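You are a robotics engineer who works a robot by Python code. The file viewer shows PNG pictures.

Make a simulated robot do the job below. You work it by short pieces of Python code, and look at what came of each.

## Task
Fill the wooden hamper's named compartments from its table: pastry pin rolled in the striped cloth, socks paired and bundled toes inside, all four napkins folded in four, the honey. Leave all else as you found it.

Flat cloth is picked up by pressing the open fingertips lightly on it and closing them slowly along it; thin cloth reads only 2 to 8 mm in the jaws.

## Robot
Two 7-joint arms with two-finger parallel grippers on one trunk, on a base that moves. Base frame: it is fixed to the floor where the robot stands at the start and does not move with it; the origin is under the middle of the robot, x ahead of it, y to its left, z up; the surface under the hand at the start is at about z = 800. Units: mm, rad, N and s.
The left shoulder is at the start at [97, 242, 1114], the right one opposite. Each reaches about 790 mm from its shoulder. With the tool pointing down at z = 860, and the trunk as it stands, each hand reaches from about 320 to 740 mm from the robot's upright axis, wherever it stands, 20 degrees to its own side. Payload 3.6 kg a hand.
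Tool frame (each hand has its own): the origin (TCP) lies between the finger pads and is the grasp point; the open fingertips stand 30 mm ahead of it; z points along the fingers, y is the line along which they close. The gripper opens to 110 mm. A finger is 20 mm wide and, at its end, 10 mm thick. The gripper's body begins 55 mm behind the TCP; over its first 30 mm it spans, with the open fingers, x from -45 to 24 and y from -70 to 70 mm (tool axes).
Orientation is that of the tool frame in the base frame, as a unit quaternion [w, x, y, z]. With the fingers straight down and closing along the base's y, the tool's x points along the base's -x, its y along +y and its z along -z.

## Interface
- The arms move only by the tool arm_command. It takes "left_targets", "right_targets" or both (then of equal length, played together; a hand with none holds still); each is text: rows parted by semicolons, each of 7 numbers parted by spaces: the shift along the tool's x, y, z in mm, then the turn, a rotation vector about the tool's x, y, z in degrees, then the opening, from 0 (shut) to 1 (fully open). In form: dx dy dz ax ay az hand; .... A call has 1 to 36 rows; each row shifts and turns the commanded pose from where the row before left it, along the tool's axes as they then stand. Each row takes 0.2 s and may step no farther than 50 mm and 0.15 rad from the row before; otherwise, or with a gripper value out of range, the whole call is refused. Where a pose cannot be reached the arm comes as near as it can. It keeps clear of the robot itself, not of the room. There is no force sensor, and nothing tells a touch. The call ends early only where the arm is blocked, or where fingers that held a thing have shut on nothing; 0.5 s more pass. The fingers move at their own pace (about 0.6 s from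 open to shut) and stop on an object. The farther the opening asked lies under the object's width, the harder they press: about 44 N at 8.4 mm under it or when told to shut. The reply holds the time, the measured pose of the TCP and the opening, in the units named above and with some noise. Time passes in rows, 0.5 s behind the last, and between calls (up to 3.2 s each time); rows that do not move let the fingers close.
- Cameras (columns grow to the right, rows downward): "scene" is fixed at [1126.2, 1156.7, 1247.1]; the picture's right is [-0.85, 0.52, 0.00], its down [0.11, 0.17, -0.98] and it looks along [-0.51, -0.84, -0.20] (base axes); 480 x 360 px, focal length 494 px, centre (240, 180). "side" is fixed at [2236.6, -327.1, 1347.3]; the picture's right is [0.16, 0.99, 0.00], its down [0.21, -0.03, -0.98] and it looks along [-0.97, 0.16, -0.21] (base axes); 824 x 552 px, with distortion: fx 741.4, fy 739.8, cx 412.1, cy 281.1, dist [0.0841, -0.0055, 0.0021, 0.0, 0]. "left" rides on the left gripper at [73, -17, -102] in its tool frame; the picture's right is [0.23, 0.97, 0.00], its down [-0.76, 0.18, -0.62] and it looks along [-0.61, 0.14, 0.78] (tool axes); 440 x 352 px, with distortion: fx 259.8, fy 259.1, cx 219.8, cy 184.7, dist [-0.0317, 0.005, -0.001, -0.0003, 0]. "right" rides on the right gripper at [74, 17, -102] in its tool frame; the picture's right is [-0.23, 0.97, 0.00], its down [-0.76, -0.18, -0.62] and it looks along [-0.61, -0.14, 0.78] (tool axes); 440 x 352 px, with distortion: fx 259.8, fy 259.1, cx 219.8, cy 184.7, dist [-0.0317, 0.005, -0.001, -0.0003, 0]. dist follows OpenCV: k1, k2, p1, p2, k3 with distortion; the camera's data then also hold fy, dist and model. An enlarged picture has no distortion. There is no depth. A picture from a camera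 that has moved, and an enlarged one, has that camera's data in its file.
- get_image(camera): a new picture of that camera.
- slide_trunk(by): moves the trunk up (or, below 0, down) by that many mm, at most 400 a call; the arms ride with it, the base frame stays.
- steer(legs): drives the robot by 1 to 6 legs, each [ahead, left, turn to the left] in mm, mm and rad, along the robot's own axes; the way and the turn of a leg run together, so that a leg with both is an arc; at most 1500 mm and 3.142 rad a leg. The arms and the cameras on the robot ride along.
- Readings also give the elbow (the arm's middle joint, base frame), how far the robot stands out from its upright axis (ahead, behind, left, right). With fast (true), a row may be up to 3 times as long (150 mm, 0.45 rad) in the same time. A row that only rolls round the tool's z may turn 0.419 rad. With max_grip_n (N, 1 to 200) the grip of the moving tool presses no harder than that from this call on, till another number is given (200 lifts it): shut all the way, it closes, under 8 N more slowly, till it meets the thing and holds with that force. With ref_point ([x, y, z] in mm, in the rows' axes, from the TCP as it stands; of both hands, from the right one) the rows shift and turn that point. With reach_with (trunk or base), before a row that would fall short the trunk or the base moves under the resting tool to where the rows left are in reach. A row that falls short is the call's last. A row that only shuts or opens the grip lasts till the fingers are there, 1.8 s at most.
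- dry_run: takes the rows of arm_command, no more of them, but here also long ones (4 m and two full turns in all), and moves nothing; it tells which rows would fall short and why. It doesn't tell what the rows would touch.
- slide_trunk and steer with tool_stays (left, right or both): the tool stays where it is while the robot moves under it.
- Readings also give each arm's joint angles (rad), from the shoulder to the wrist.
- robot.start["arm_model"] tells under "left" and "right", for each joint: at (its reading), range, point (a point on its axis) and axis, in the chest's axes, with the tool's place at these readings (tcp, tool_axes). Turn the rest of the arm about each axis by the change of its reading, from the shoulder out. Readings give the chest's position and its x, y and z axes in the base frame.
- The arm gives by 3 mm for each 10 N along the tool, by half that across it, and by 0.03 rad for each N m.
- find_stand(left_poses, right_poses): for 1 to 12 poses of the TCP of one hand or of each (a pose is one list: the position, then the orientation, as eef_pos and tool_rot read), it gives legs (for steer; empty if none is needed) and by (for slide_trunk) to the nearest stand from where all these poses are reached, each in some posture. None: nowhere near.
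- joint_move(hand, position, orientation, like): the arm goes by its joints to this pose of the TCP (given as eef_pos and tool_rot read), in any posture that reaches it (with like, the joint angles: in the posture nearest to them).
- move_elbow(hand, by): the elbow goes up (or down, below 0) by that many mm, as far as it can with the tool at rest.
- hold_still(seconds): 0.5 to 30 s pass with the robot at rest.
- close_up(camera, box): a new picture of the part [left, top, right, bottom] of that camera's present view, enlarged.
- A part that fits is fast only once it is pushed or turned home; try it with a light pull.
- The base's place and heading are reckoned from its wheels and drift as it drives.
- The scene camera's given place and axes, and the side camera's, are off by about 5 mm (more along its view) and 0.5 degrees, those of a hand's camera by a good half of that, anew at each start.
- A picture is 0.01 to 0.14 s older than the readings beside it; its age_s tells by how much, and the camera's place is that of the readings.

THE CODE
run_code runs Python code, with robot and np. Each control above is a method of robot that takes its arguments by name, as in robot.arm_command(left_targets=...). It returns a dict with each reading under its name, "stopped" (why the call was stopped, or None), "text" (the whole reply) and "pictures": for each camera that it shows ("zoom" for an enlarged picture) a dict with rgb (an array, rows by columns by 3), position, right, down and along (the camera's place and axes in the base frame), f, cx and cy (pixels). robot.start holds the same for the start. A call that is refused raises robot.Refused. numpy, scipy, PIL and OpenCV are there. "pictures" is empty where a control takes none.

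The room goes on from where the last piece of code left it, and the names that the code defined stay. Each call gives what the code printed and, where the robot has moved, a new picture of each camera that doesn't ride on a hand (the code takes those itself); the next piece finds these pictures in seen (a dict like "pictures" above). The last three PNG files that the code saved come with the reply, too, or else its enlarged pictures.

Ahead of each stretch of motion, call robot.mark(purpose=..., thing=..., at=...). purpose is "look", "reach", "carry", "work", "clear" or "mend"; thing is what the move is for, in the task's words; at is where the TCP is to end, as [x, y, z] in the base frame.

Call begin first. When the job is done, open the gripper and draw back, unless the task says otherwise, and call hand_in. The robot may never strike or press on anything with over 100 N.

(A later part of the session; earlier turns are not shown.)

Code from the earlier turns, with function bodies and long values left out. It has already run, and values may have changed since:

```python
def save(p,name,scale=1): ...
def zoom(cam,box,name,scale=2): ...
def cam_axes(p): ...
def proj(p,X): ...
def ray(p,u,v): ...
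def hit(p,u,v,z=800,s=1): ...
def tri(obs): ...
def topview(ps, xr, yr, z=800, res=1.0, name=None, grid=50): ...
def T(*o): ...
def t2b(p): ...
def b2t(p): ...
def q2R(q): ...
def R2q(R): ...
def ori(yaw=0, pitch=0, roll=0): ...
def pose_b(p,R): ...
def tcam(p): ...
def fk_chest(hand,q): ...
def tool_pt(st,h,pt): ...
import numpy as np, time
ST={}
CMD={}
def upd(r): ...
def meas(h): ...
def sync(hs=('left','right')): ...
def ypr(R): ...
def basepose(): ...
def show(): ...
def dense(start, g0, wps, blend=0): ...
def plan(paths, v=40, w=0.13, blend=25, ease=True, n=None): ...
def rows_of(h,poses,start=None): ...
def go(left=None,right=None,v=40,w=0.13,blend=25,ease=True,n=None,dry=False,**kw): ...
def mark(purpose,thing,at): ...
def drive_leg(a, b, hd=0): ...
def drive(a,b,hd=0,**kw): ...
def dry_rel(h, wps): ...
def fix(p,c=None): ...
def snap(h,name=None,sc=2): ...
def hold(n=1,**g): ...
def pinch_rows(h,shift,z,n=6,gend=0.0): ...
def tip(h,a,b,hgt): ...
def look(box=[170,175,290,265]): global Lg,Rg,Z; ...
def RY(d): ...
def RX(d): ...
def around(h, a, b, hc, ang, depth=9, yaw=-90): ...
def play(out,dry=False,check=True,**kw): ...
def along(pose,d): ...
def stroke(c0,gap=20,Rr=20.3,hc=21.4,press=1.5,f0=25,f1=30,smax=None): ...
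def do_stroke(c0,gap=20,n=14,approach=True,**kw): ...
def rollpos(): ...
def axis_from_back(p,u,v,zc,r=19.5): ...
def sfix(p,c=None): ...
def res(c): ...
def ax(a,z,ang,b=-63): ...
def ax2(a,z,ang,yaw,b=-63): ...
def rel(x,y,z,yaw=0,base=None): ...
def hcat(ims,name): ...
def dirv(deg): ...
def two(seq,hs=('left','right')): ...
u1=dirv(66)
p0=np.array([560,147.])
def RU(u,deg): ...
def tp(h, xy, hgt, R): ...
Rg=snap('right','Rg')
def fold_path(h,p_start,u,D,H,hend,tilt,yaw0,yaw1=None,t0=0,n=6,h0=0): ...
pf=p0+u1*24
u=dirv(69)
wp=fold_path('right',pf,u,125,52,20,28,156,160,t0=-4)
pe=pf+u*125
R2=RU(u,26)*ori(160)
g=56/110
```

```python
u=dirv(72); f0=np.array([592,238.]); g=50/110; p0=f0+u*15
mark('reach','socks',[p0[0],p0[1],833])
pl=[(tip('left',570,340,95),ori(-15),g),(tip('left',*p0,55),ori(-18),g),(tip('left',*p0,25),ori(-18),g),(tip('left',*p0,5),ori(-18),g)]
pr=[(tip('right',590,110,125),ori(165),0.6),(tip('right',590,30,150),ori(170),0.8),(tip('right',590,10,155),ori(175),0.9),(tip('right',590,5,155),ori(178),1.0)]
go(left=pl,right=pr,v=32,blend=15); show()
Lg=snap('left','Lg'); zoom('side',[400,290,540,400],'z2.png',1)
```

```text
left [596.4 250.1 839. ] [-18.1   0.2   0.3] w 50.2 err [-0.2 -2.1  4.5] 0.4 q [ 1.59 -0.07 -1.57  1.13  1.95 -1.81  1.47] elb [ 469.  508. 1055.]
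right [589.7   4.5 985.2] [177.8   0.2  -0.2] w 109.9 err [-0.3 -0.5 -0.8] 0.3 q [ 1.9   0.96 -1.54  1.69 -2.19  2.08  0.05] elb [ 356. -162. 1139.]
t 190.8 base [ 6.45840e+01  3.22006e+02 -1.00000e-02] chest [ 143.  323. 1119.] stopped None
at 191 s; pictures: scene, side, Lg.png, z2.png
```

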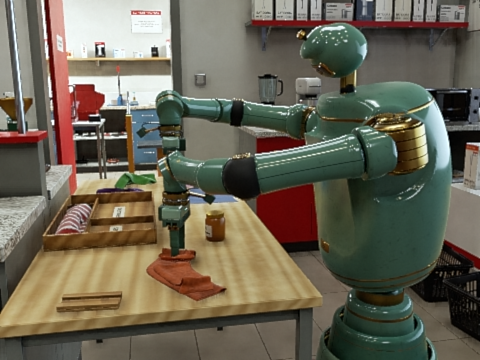

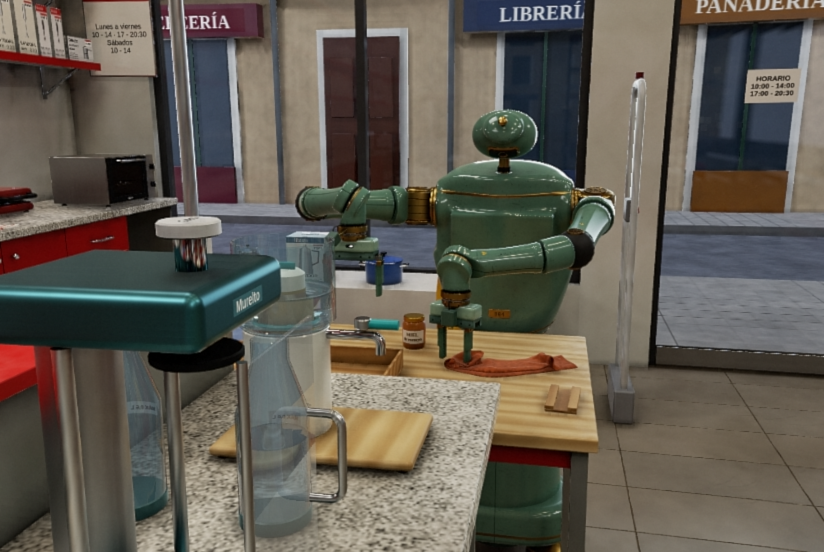

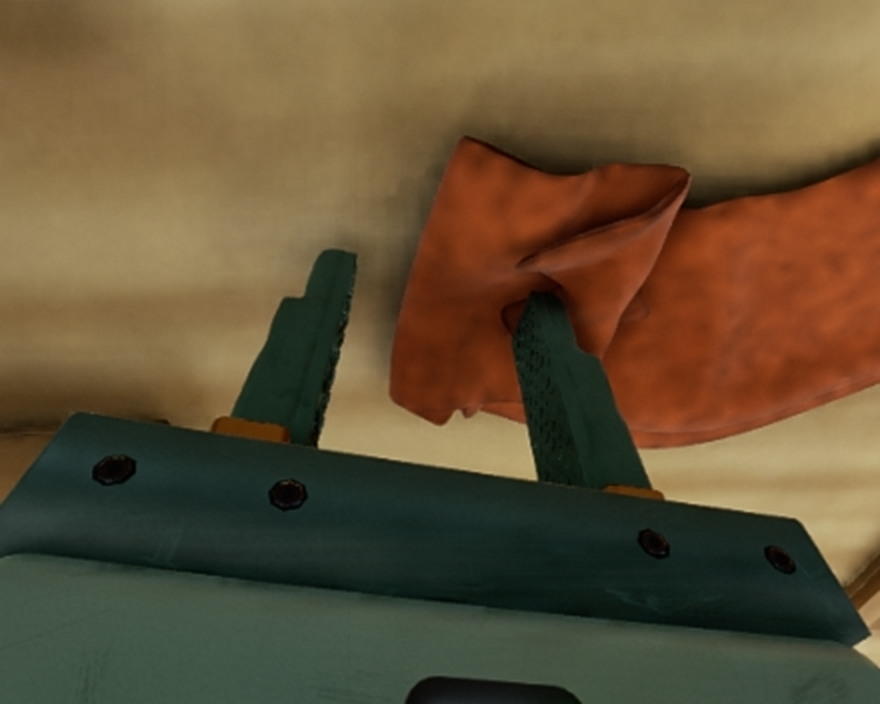

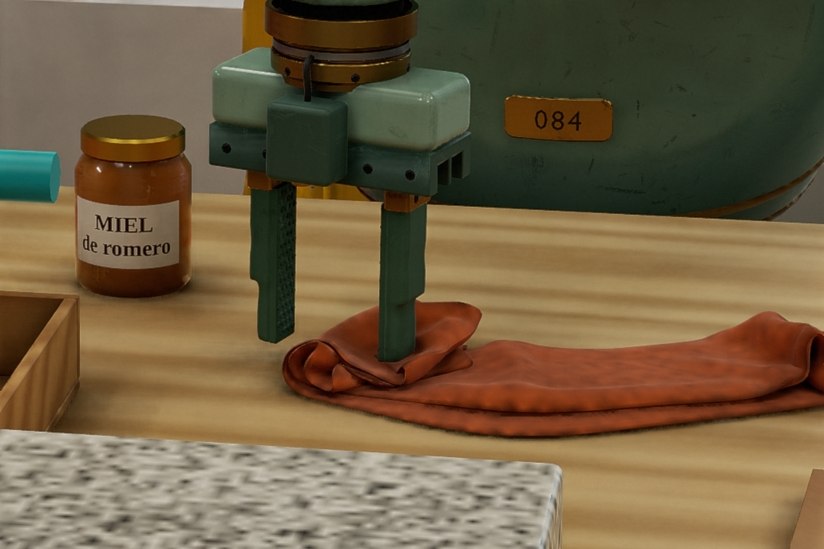

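```python
mark('work','socks',[595,385,855])
R1=RU(u,-9)*ori(-18); rows=[tp('left',p0,5.5,RU(u,-5)*ori(-18))+(g,),tp('left',p0+u*1,5.2,R1)+(g,)]
n=7
for i in range(1,n+1):
    f=i/n; rows.append(tp('left',p0+u*(1+19*f),5.2+0.3*f,R1)+(g*(1-f),))
rows.append(rows[-1])
play({'left':rows}); show()
Lg=snap('left','Lg'); zoom('side',[400,290,540,400],'z2.png',1)
```

```text
left [600.6 263.5 838.2] [-18.1   0.4   8.7] w 8.6 err [-0.8 -3.3  3.6] 0.5 q [ 1.63 -0.11 -1.64  1.1   1.97 -1.91  1.54] elb [ 469.  496. 1064.]
right [589.8   4.2 985.3] [177.8   0.2  -0.2] w 109.9 err [-0.2 -0.8 -0.7] 0.3 q [ 1.9   0.96 -1.54  1.69 -2.19  2.08  0.05] elb [ 356. -162. 1139.]
t 193.0 base [ 6.44900e+01  3.21972e+02 -1.10000e-02] chest [ 143.  322. 1119.] stopped None
at 193 s; pictures: scene, side, Lg.png, z2.png
```

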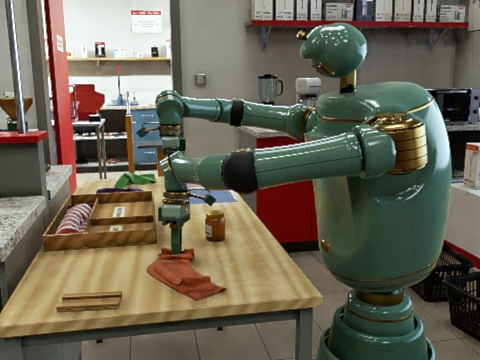

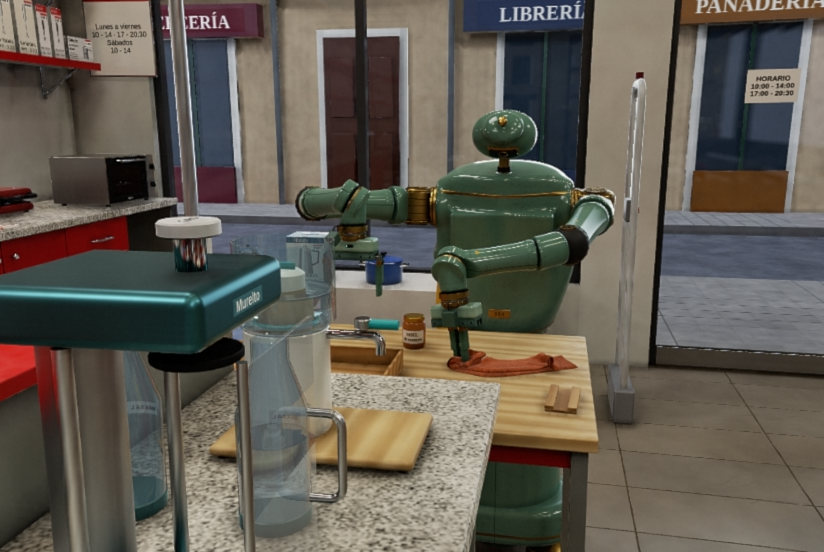

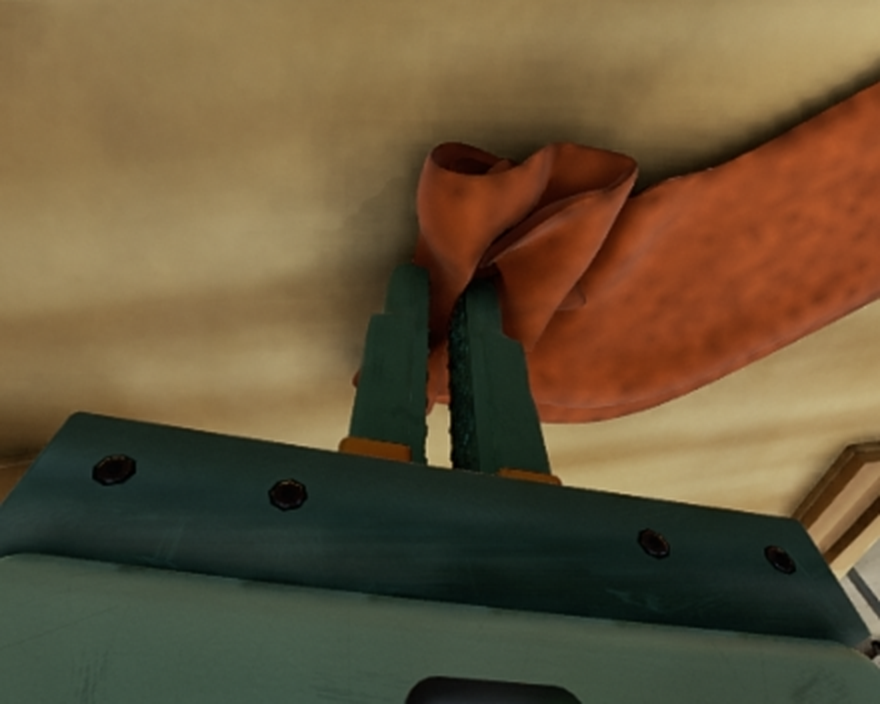

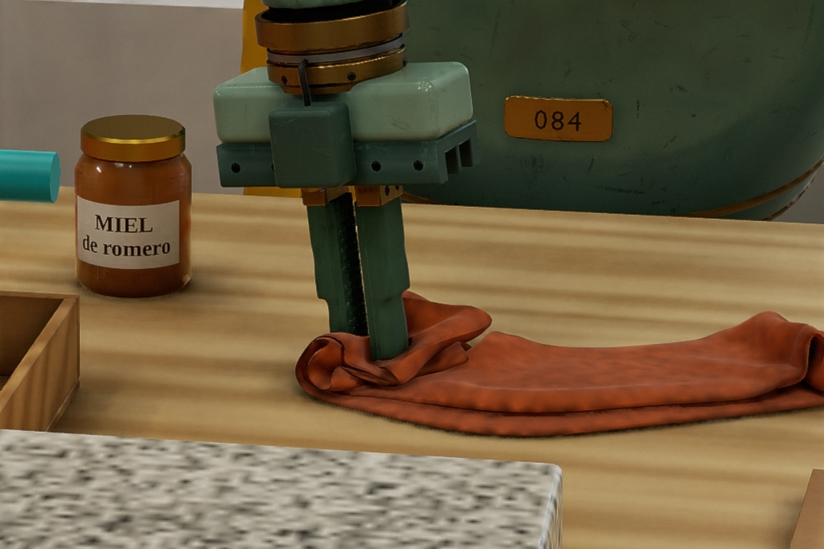

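```python
pf=np.array([602,270.]); u=dirv(90)
wp=fold_path('left',pf,u,118,52,24,55,-18,6,t0=-9,h0=8)
go(left=wp,v=20,w=0.12,blend=10); show()
look([130,200,250,310]); zoom('side',[440,290,600,400],'z2.png',1)
```

```text
left [602.9 412.3 839.9] [  3.7  -4.7 -54.8] w 4.6 err [ 0.9 -0.2 -0.8] 0.3 q [ 1.05  0.69 -1.    1.58  2.15 -1.19  0.94] elb [370. 741. 953.]
right [590.5   4.6 985.3] [177.8   0.2  -0.2] w 109.9 err [ 0.5 -0.4 -0.7] 0.3 q [ 1.91  0.96 -1.54  1.69 -2.19  2.09  0.05] elb [ 356. -162. 1139.]
t 195.7 base [ 6.45840e+01  3.22006e+02 -1.00000e-02] chest [ 145.  323. 1118.] stopped None
at 196 s; pictures: scene, side, Rg.png, z1.png, z2.png
```

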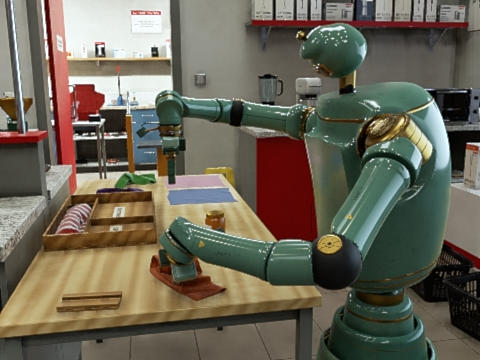

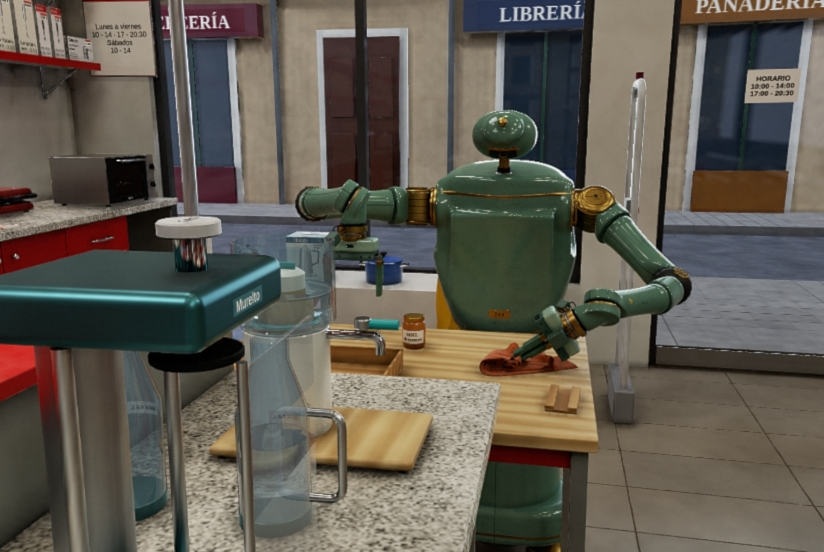

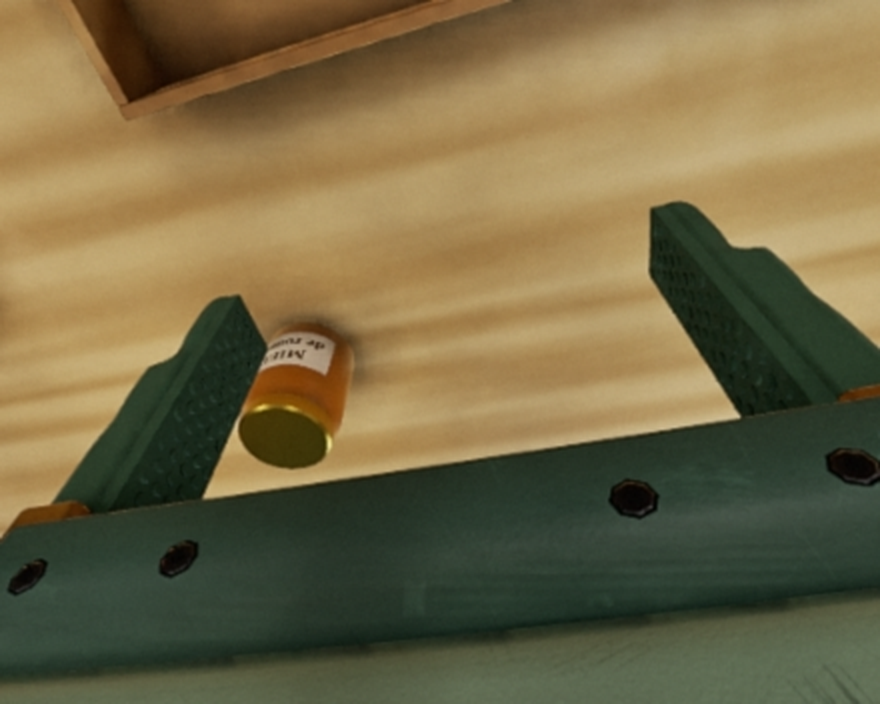

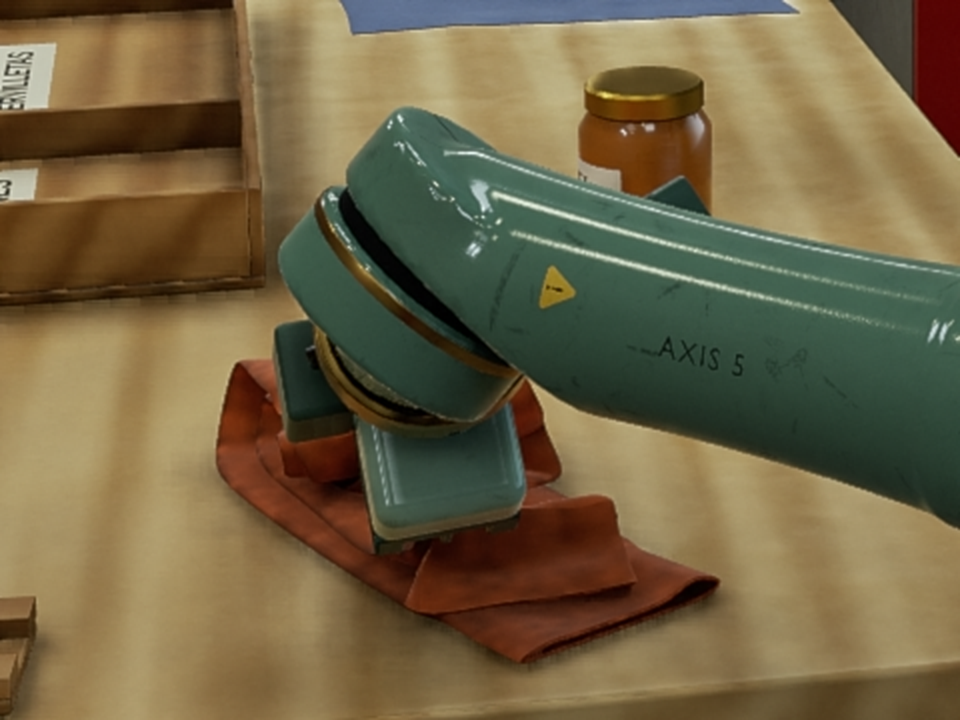

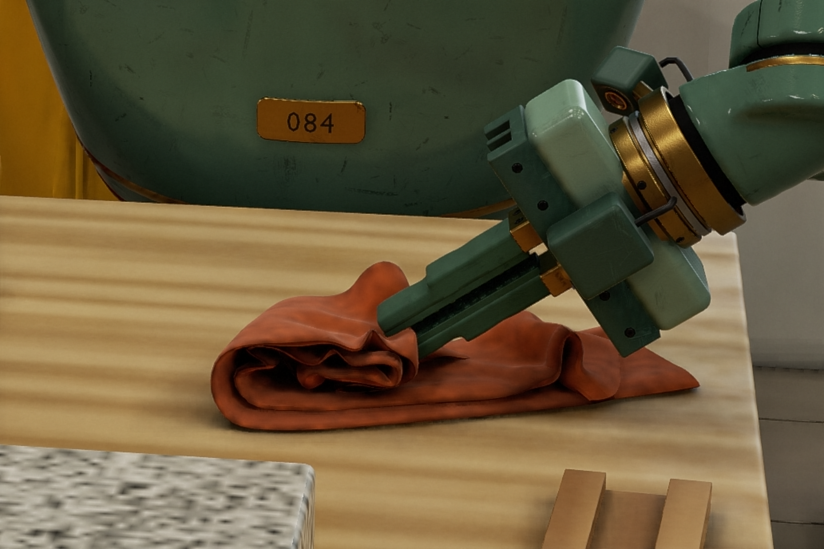

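```python
e=CMD['left']
play({'left':[along(e,[0,-2,0])+(0.1,),along(e,[0,-5,0])+(0.17,),along(e,[0,-5,-8])+(0.17,)]})
g=56/110
go(left=[along(CMD['left'],[0,-6,-32])+(0.2,),tp('left',(605,385),85,RU(u,22)*ori(5))+(0.4,),tp('left',(612,330),75,ori(8))+(g,)],v=28,w=0.14,blend=12); show()
look([130,220,250,310]); zoom('side',[440,290,600,400],'z2.png',1); topview([Lg],(480,720),(250,560),z=815,res=0.35,name='t.png',grid=20)
```

```text
left [612.4 328.9 903.5] [8.1 0.1 0.1] w 54.8 err [ 0.4 -1.1 -1. ] 0.2 q [ 1.74  0.18 -1.57  1.36  2.13 -1.89  1.95] elb [ 479.  587. 1100.]
right [590.6   4.3 985.1] [177.8   0.2  -0.2] w 109.9 err [ 0.6 -0.7 -0.9] 0.3 q [ 1.91  0.96 -1.54  1.69 -2.19  2.09  0.05] elb [ 356. -162. 1139.]
t 199.0 base [ 6.45840e+01  3.22006e+02 -1.00000e-02] chest [ 145.  322. 1118.] stopped None
at 199 s; pictures: scene, side, z1.png, z2.png, t.png
```

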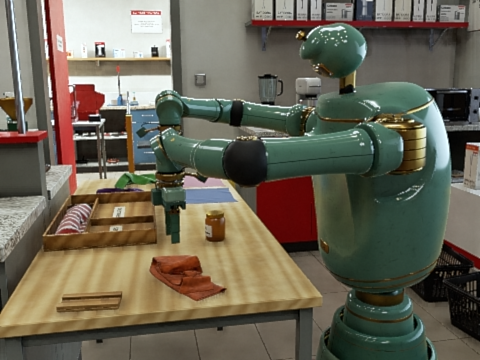

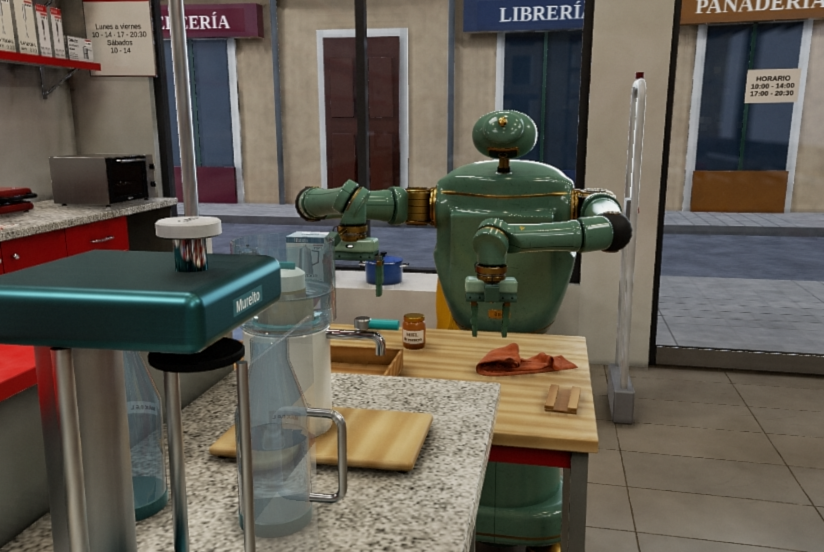

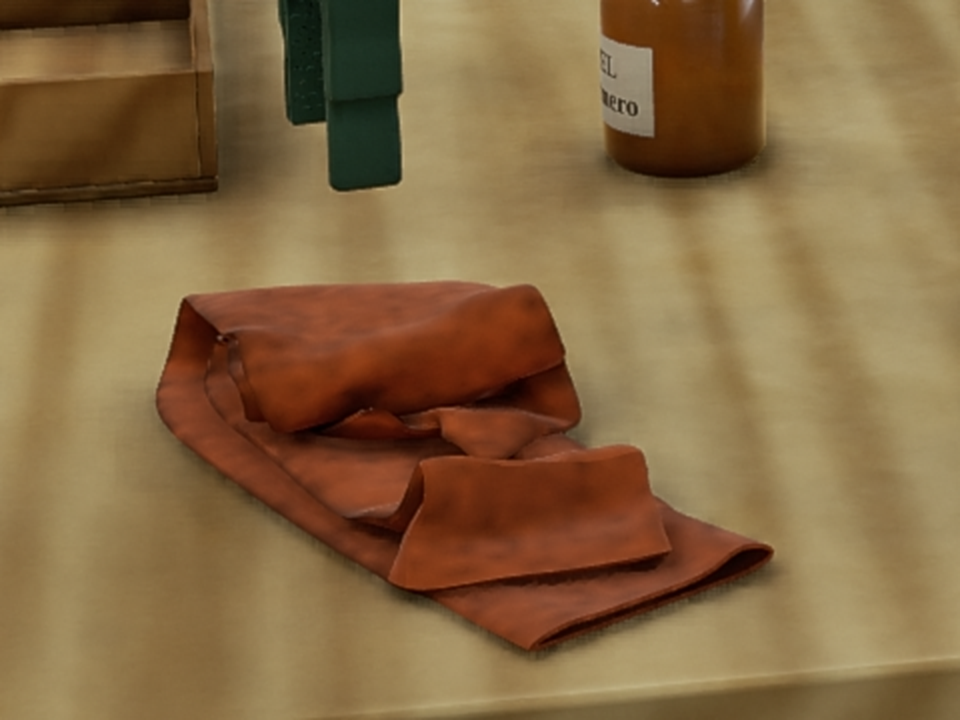

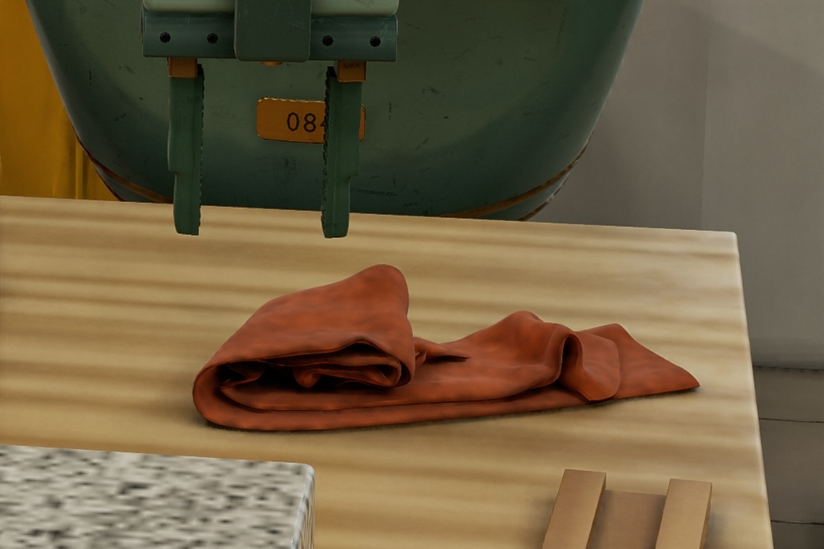

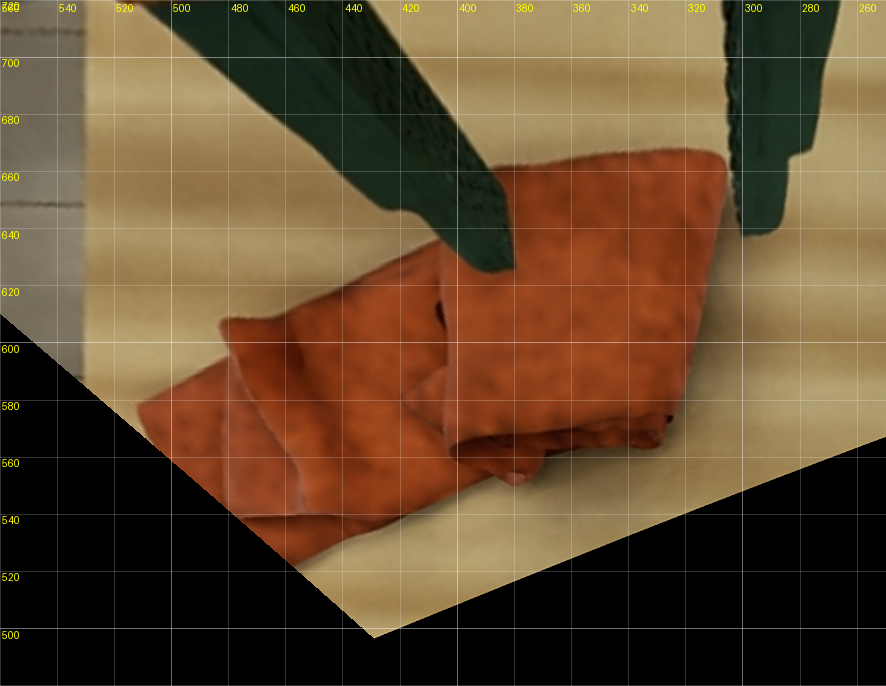

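```python
print(hit(Lg,*proj(Lg,[576,512,815])*2,802,2))
u=dirv(-61.5); cend=np.array([544,505.]); g=34/110; p0=cend+u*20
mark('reach','socks',[p0[0],p0[1],830])
go(left=[(tip('left',585,420,85),ori(20),0.4),(tip('left',*p0,50),ori(28.5),g),(tip('left',*p0,12),ori(28.5),g),(tip('left',*p0,2),ori(28.5),g)],v=28,blend=15); show()
Lg=snap('left','Lg'); zoom('side',[460,300,620,410],'z2.png',1)
```

```text
[578.54128345 526.41835515 802.        ]
left [553.4 486.7 832.6] [28.3 -0.  -0.3] w 34.6 err [-0.2 -0.7  1.1] 0.4 q [ 1.61  0.71 -1.64  1.87  1.91 -1.71  2.21] elb [ 421.  741. 1068.]
right [589.9   4.5 985.6] [177.8   0.   -0.2] w 109.9 err [-0.1 -0.5 -0.4] 0.3 q [ 1.9   0.96 -1.54  1.69 -2.19  2.08  0.05] elb [ 356. -162. 1139.]
t 201.4 base [ 6.45840e+01  3.22006e+02 -1.00000e-02] chest [ 143.  323. 1119.] stopped None
at 201 s; pictures: scene, side, Lg.png, z2.png
```

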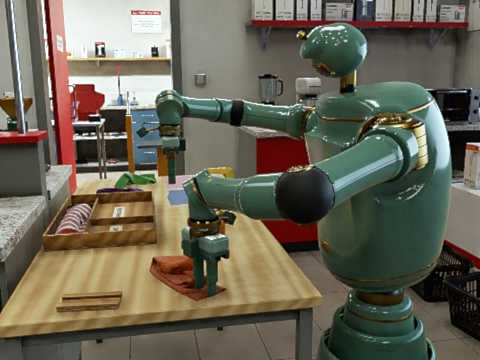

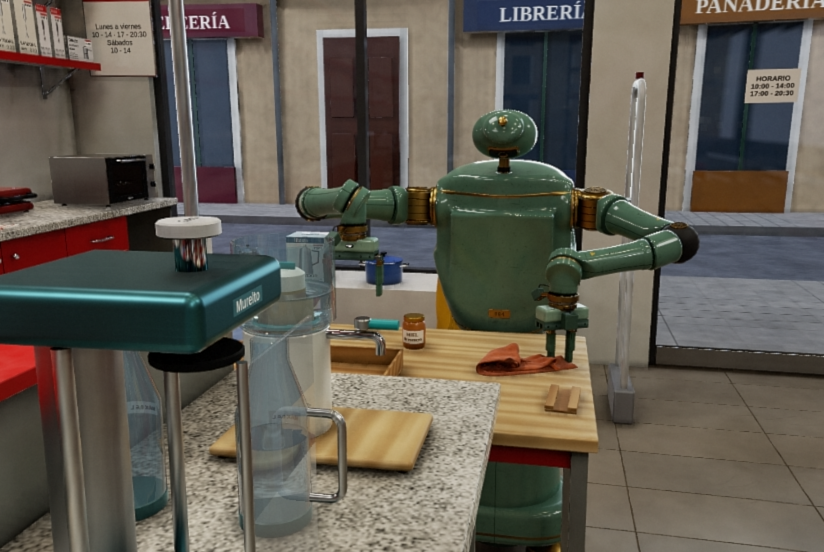

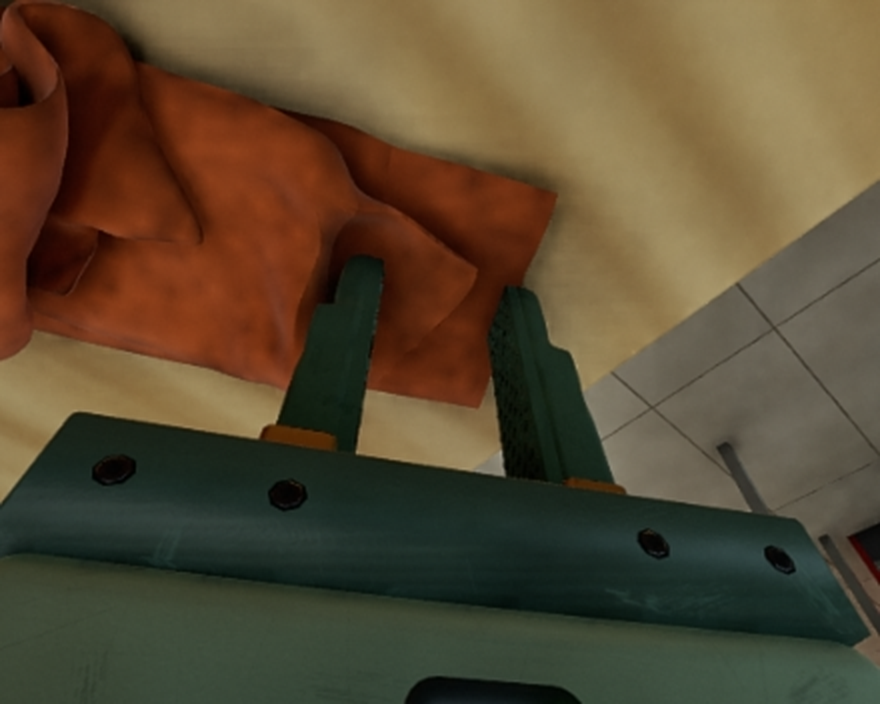

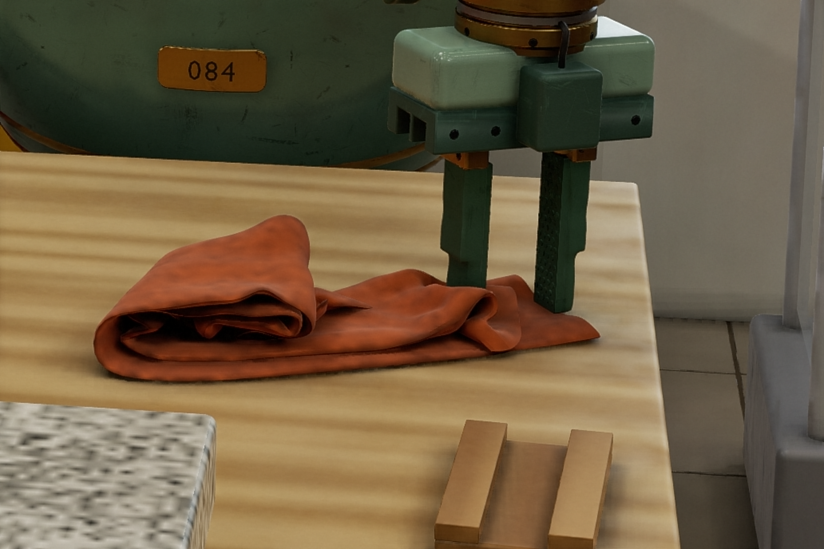

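```python
mark('work','socks',[612,365,855])
R1=RU(u,-3)*ori(28.5); rows=[tp('left',p0,0.3,R1)+(g,)]
n=6
for i in range(1,n+1):
    f=i/n; rows.append(tp('left',p0+u*(14*f),0.3+0.2*f,R1)+(g*(1-f),))
rows.append(rows[-1])
play({'left':rows}); show()
pf=p0+u*14
wp=[tp('left',pf+dirv(-62)*s,z,RU(u,t)*ori(y)) for s,z,t,y in ((6,25,0,28),(30,55,8,27),(65,70,18,25),(100,62,28,22),(122,45,34,20))]
if ST['left_gripper_width']>1.5: go(left=wp,v=20,w=0.12,blend=10); show()
look([130,220,250,310]); zoom('side',[440,290,600,400],'z2.png',1)
```

```text
left [559.5 476.3 832.3] [28.5  0.1 -3. ] w 7.3 err [-0.  -0.2  2.3] 0.1 q [ 1.59  0.7  -1.62  1.86  1.87 -1.67  2.19] elb [ 422.  739. 1064.]
right [590.1   4.6 985.4] [177.8   0.2  -0.2] w 109.9 err [ 0.1 -0.4 -0.6] 0.3 q [ 1.9   0.96 -1.54  1.69 -2.19  2.08  0.05] elb [ 356. -162. 1139.]
t 203.2 base [ 6.45840e+01  3.22006e+02 -1.00000e-02] chest [ 143.  323. 1119.] stopped None
left [625.9 351.5 868.7] [21.4 -5.  33.8] w 4.3 err [ 0.4 -1.2 -0.7] 0.3 q [ 1.69 -0.36 -1.94  0.36  2.63 -2.5   2.04] elb [ 445.  425. 1076.]
right [590.5   4.4 985.1] [177.8   0.2  -0.2] w 109.9 err [ 0.5 -0.6 -0.9] 0.3 q [ 1.91  0.96 -1.54  1.69 -2.19  2.08  0.05] elb [ 356. -162. 1139.]
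t 206.1 base [ 6.45840e+01  3.22006e+02 -1.00000e-02] chest [ 144.  322. 1119.] stopped None
at 206 s; pictures: scene, side, Rg.png, z1.png, z2.png
```

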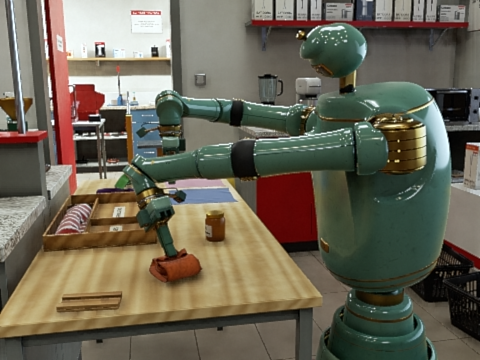

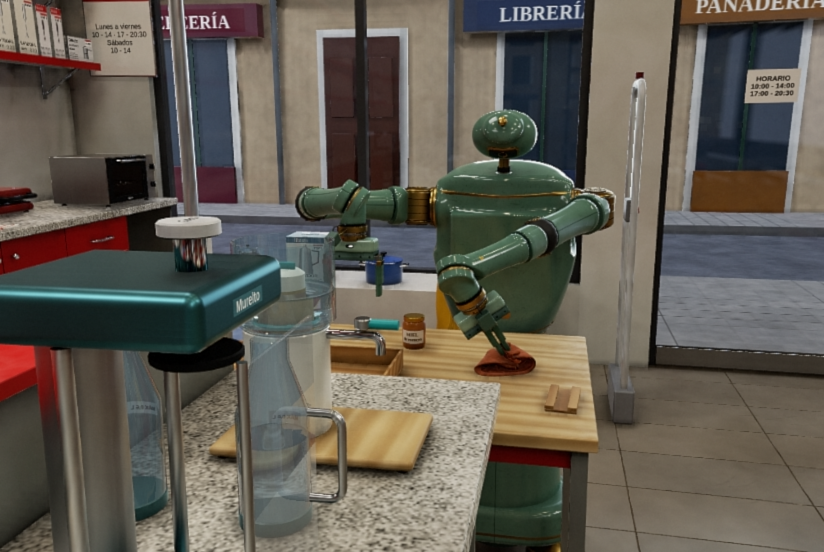

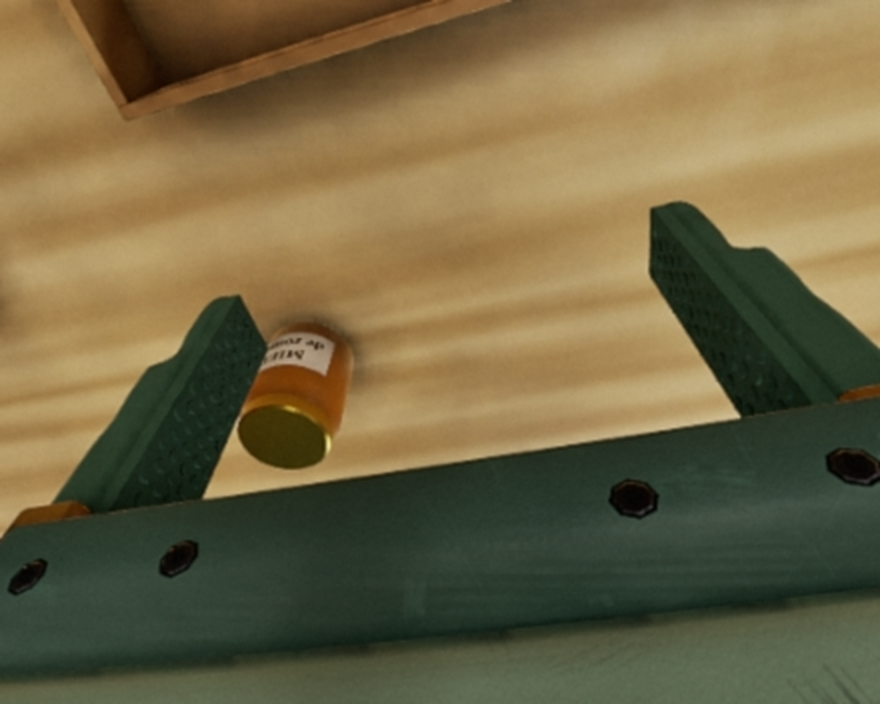

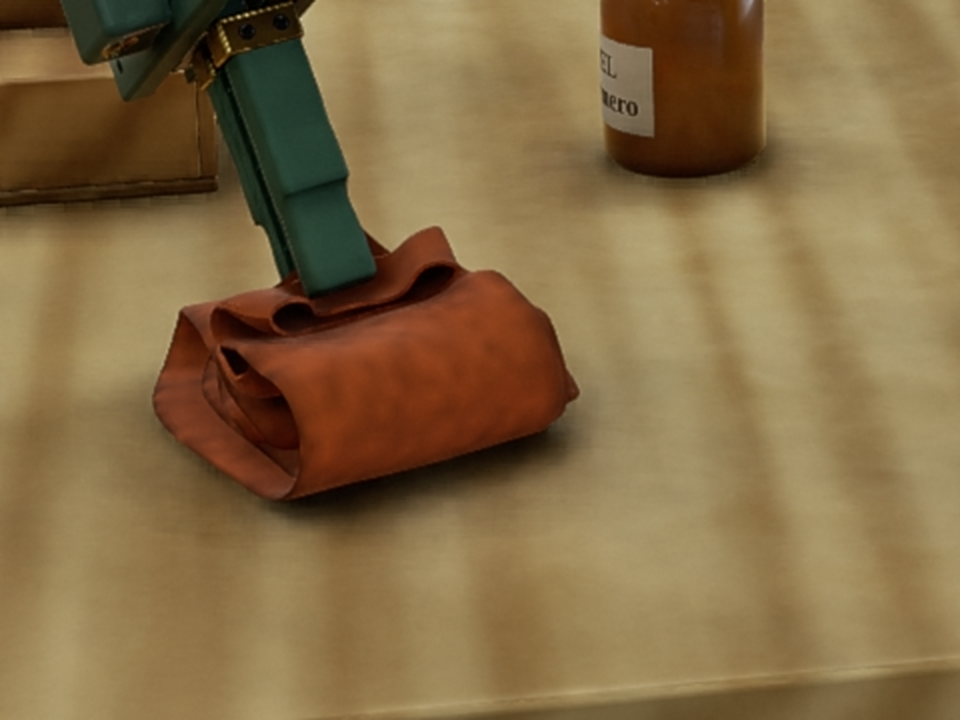

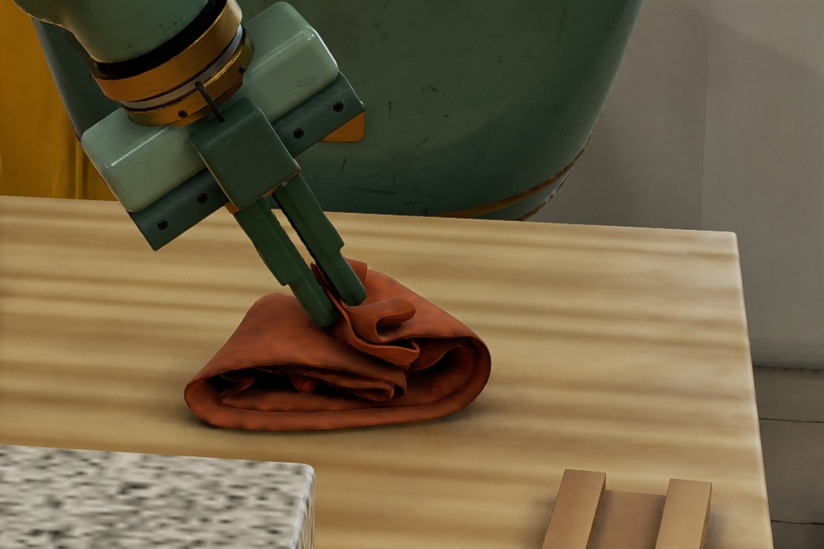

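```python
pe=pf+dirv(-62)*122+dirv(-85)*26
R2=RU(u,18)*ori(16)
go(left=[tp('left',pf+dirv(-62)*122+dirv(-85)*16,42,RU(u,24)*ori(18)),tp('left',pe,30,R2)],v=12,w=0.1,blend=5); show()
zoom('side',[440,290,600,400],'z0.png',1)
e=CMD['left']; mark('clear','socks',[560,470,990])
play({'left':[along(e,[0,-2,1])+(0.1,),along(e,[0,-6,1])+(0.2,),along(e,[0,-7,-6])+(0.22,),along(e,[0,-7,-25])+(0.22,)]})
go(left=[tp('left',pe+[-5,5],85,RU(u,8)*ori(14))+(0.5,)],v=30); show()
look([130,220,250,310]); zoom('side',[440,290,600,400],'z2.png',1); topview([Lg],(500,720),(250,500),z=818,res=0.35,name='t.png',grid=20)
```

```text
left [624.9 332.4 858. ] [16.5 -4.  17.6] w 4.3 err [ 0.8 -0.9 -0. ] 0.2 q [ 1.74 -0.1  -1.81  0.88  2.36 -2.07  1.96] elb [ 473.  502. 1095.]
right [590.5   4.5 985.1] [177.8   0.2  -0.2] w 109.9 err [ 0.5 -0.5 -0.9] 0.3 q [ 1.9   0.96 -1.54  1.69 -2.19  2.08  0.05] elb [ 356. -162. 1139.]
t 207.4 base [ 6.45840e+01  3.22006e+02 -1.00000e-02] chest [ 144.  323. 1119.] stopped None
left [617.5 342.2 913.7] [14.  -1.9  7.6] w 55.1 err [ 0.8 -0.7 -0.5] 0.2 q [ 1.85  0.12 -1.71  1.24  2.32 -1.96  2.01] elb [ 480.  567. 1130.]
right [590.8   4.2 984.8] [177.8   0.2  -0.2] w 109.9 err [ 0.8 -0.8 -1.2] 0.3 q [ 1.9   0.96 -1.54  1.69 -2.19  2.08  0.05] elb [ 356. -162. 1139.]
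t 210.1 base [ 6.45840e+01  3.22006e+02 -1.10000e-02] chest [ 144.  322. 1119.] stopped None
at 210 s; pictures: scene, side, z1.png, z2.png, t.png
```

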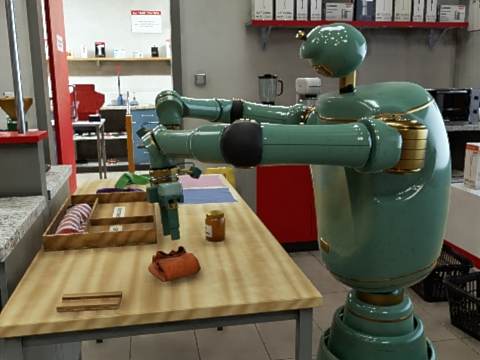

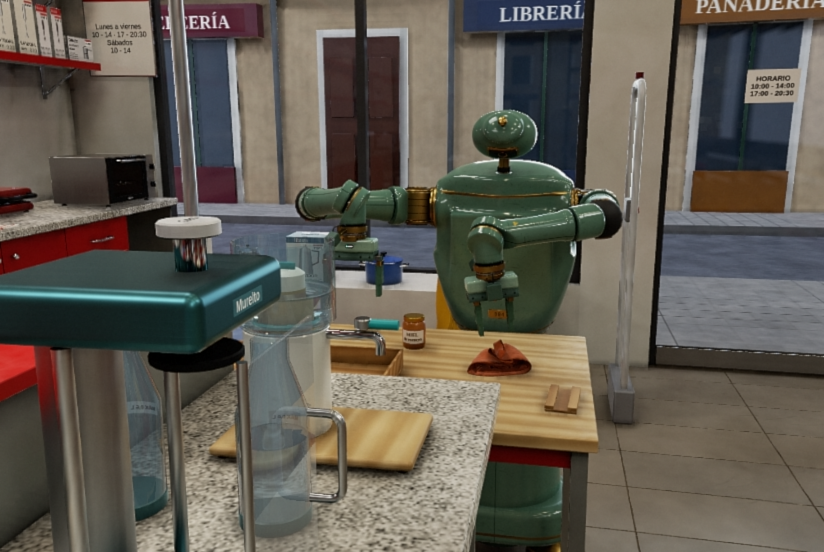

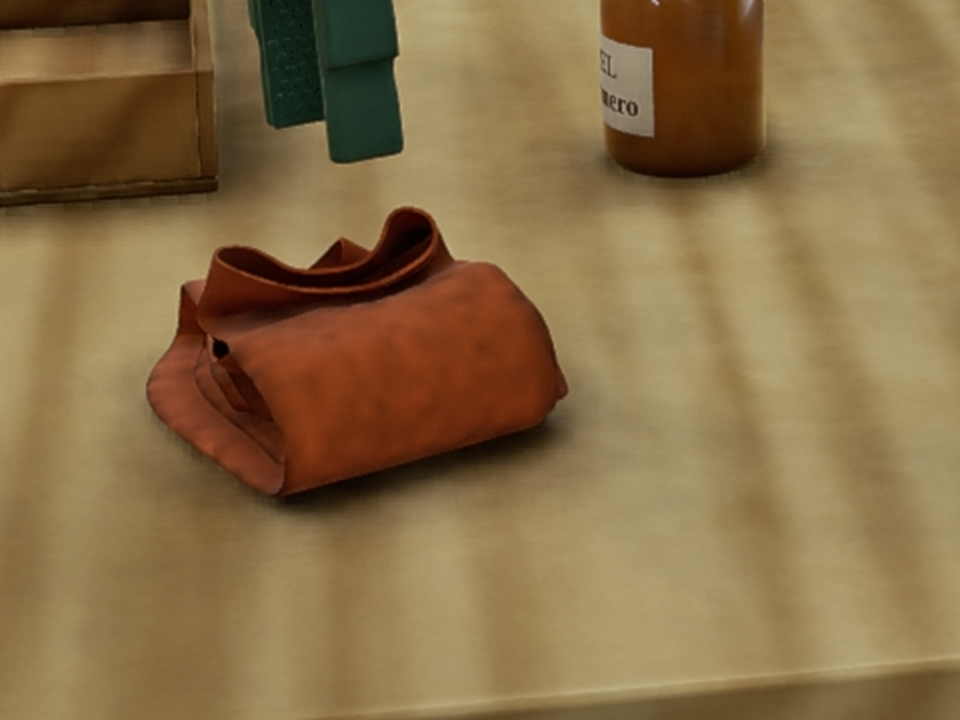

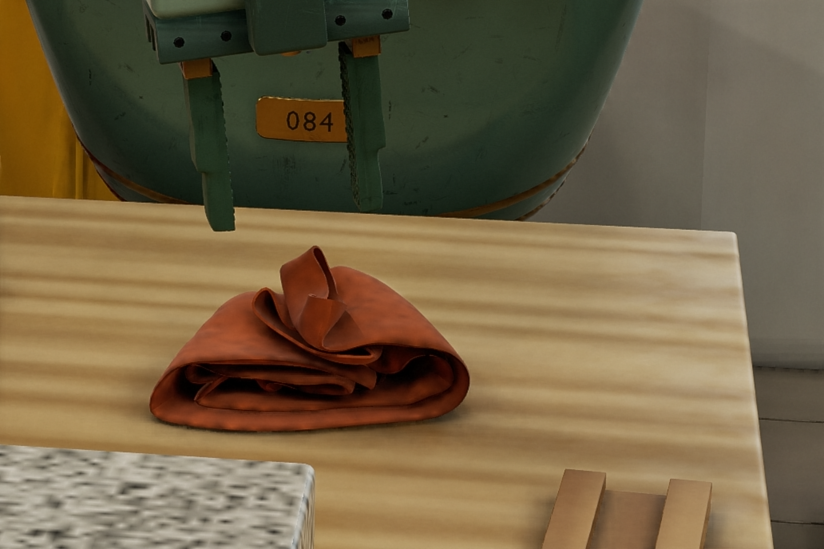

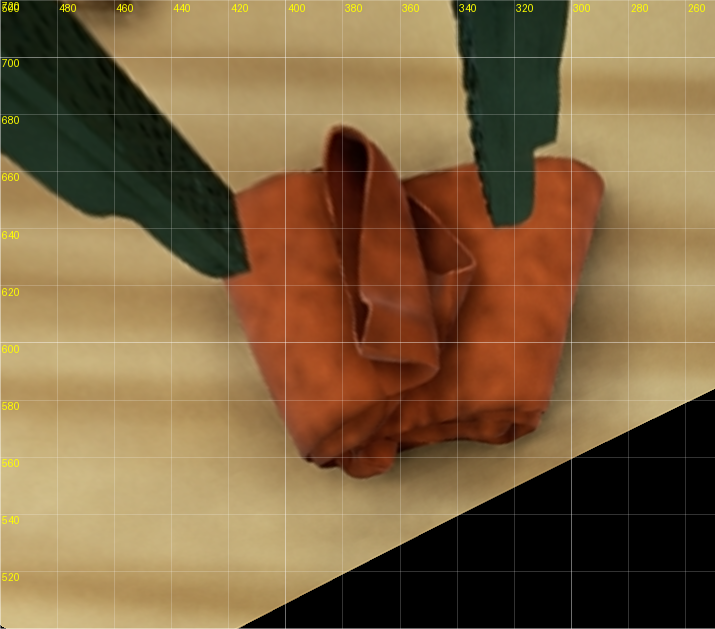

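```python
mark('reach','sock bundle',[598,357,833])
go(left=[(tip('left',602,356,72),ori(4),1.0),(tip('left',598,358,40),ori(4),1.0),(tip('left',598,358,3),ori(4),1.0)],v=16,blend=8); show()
play({'left':[(CMD['left'][0],CMD['left'][1],x) for x in np.linspace(0.92,0.42,7)]},max_grip_n=15); show()
look([130,220,250,310]); zoom('side',[440,290,600,400],'z2.png',1)
```

```text
left [598.6 357.2 832.4] [ 4.3 -0.2 -0.1] w 109.9 err [ 0.6 -0.8 -0.1] 0.4 q [ 1.64  0.27 -1.66  1.45  1.97 -1.72  1.81] elb [ 473.  614. 1067.]
right [590.5   4.5 985.2] [177.8   0.2  -0.2] w 109.9 err [ 0.5 -0.5 -0.8] 0.3 q [ 1.9   0.96 -1.54  1.69 -2.19  2.08  0.05] elb [ 356. -162. 1139.]
t 212.1 base [ 6.45840e+01  3.22006e+02 -1.00000e-02] chest [ 144.  323. 1119.] stopped None
left [598.5 357.7 832.7] [ 4.  -0.1 -0.2] w 45.4 err [ 0.5 -0.3  0.2] 0.3 q [ 1.64  0.27 -1.66  1.46  1.97 -1.72  1.81] elb [ 473.  615. 1067.]
right [590.4   4.6 985.2] [177.8   0.2  -0.2] w 109.9 err [ 0.4 -0.4 -0.8] 0.3 q [ 1.9   0.96 -1.54  1.69 -2.19  2.08  0.05] elb [ 356. -162. 1139.]
t 226.8 base [ 6.45840e+01  3.22006e+02 -1.00000e-02] chest [ 144.  323. 1119.] stopped None
at 227 s; pictures: scene, side, Rg.png, z1.png, z2.png
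```

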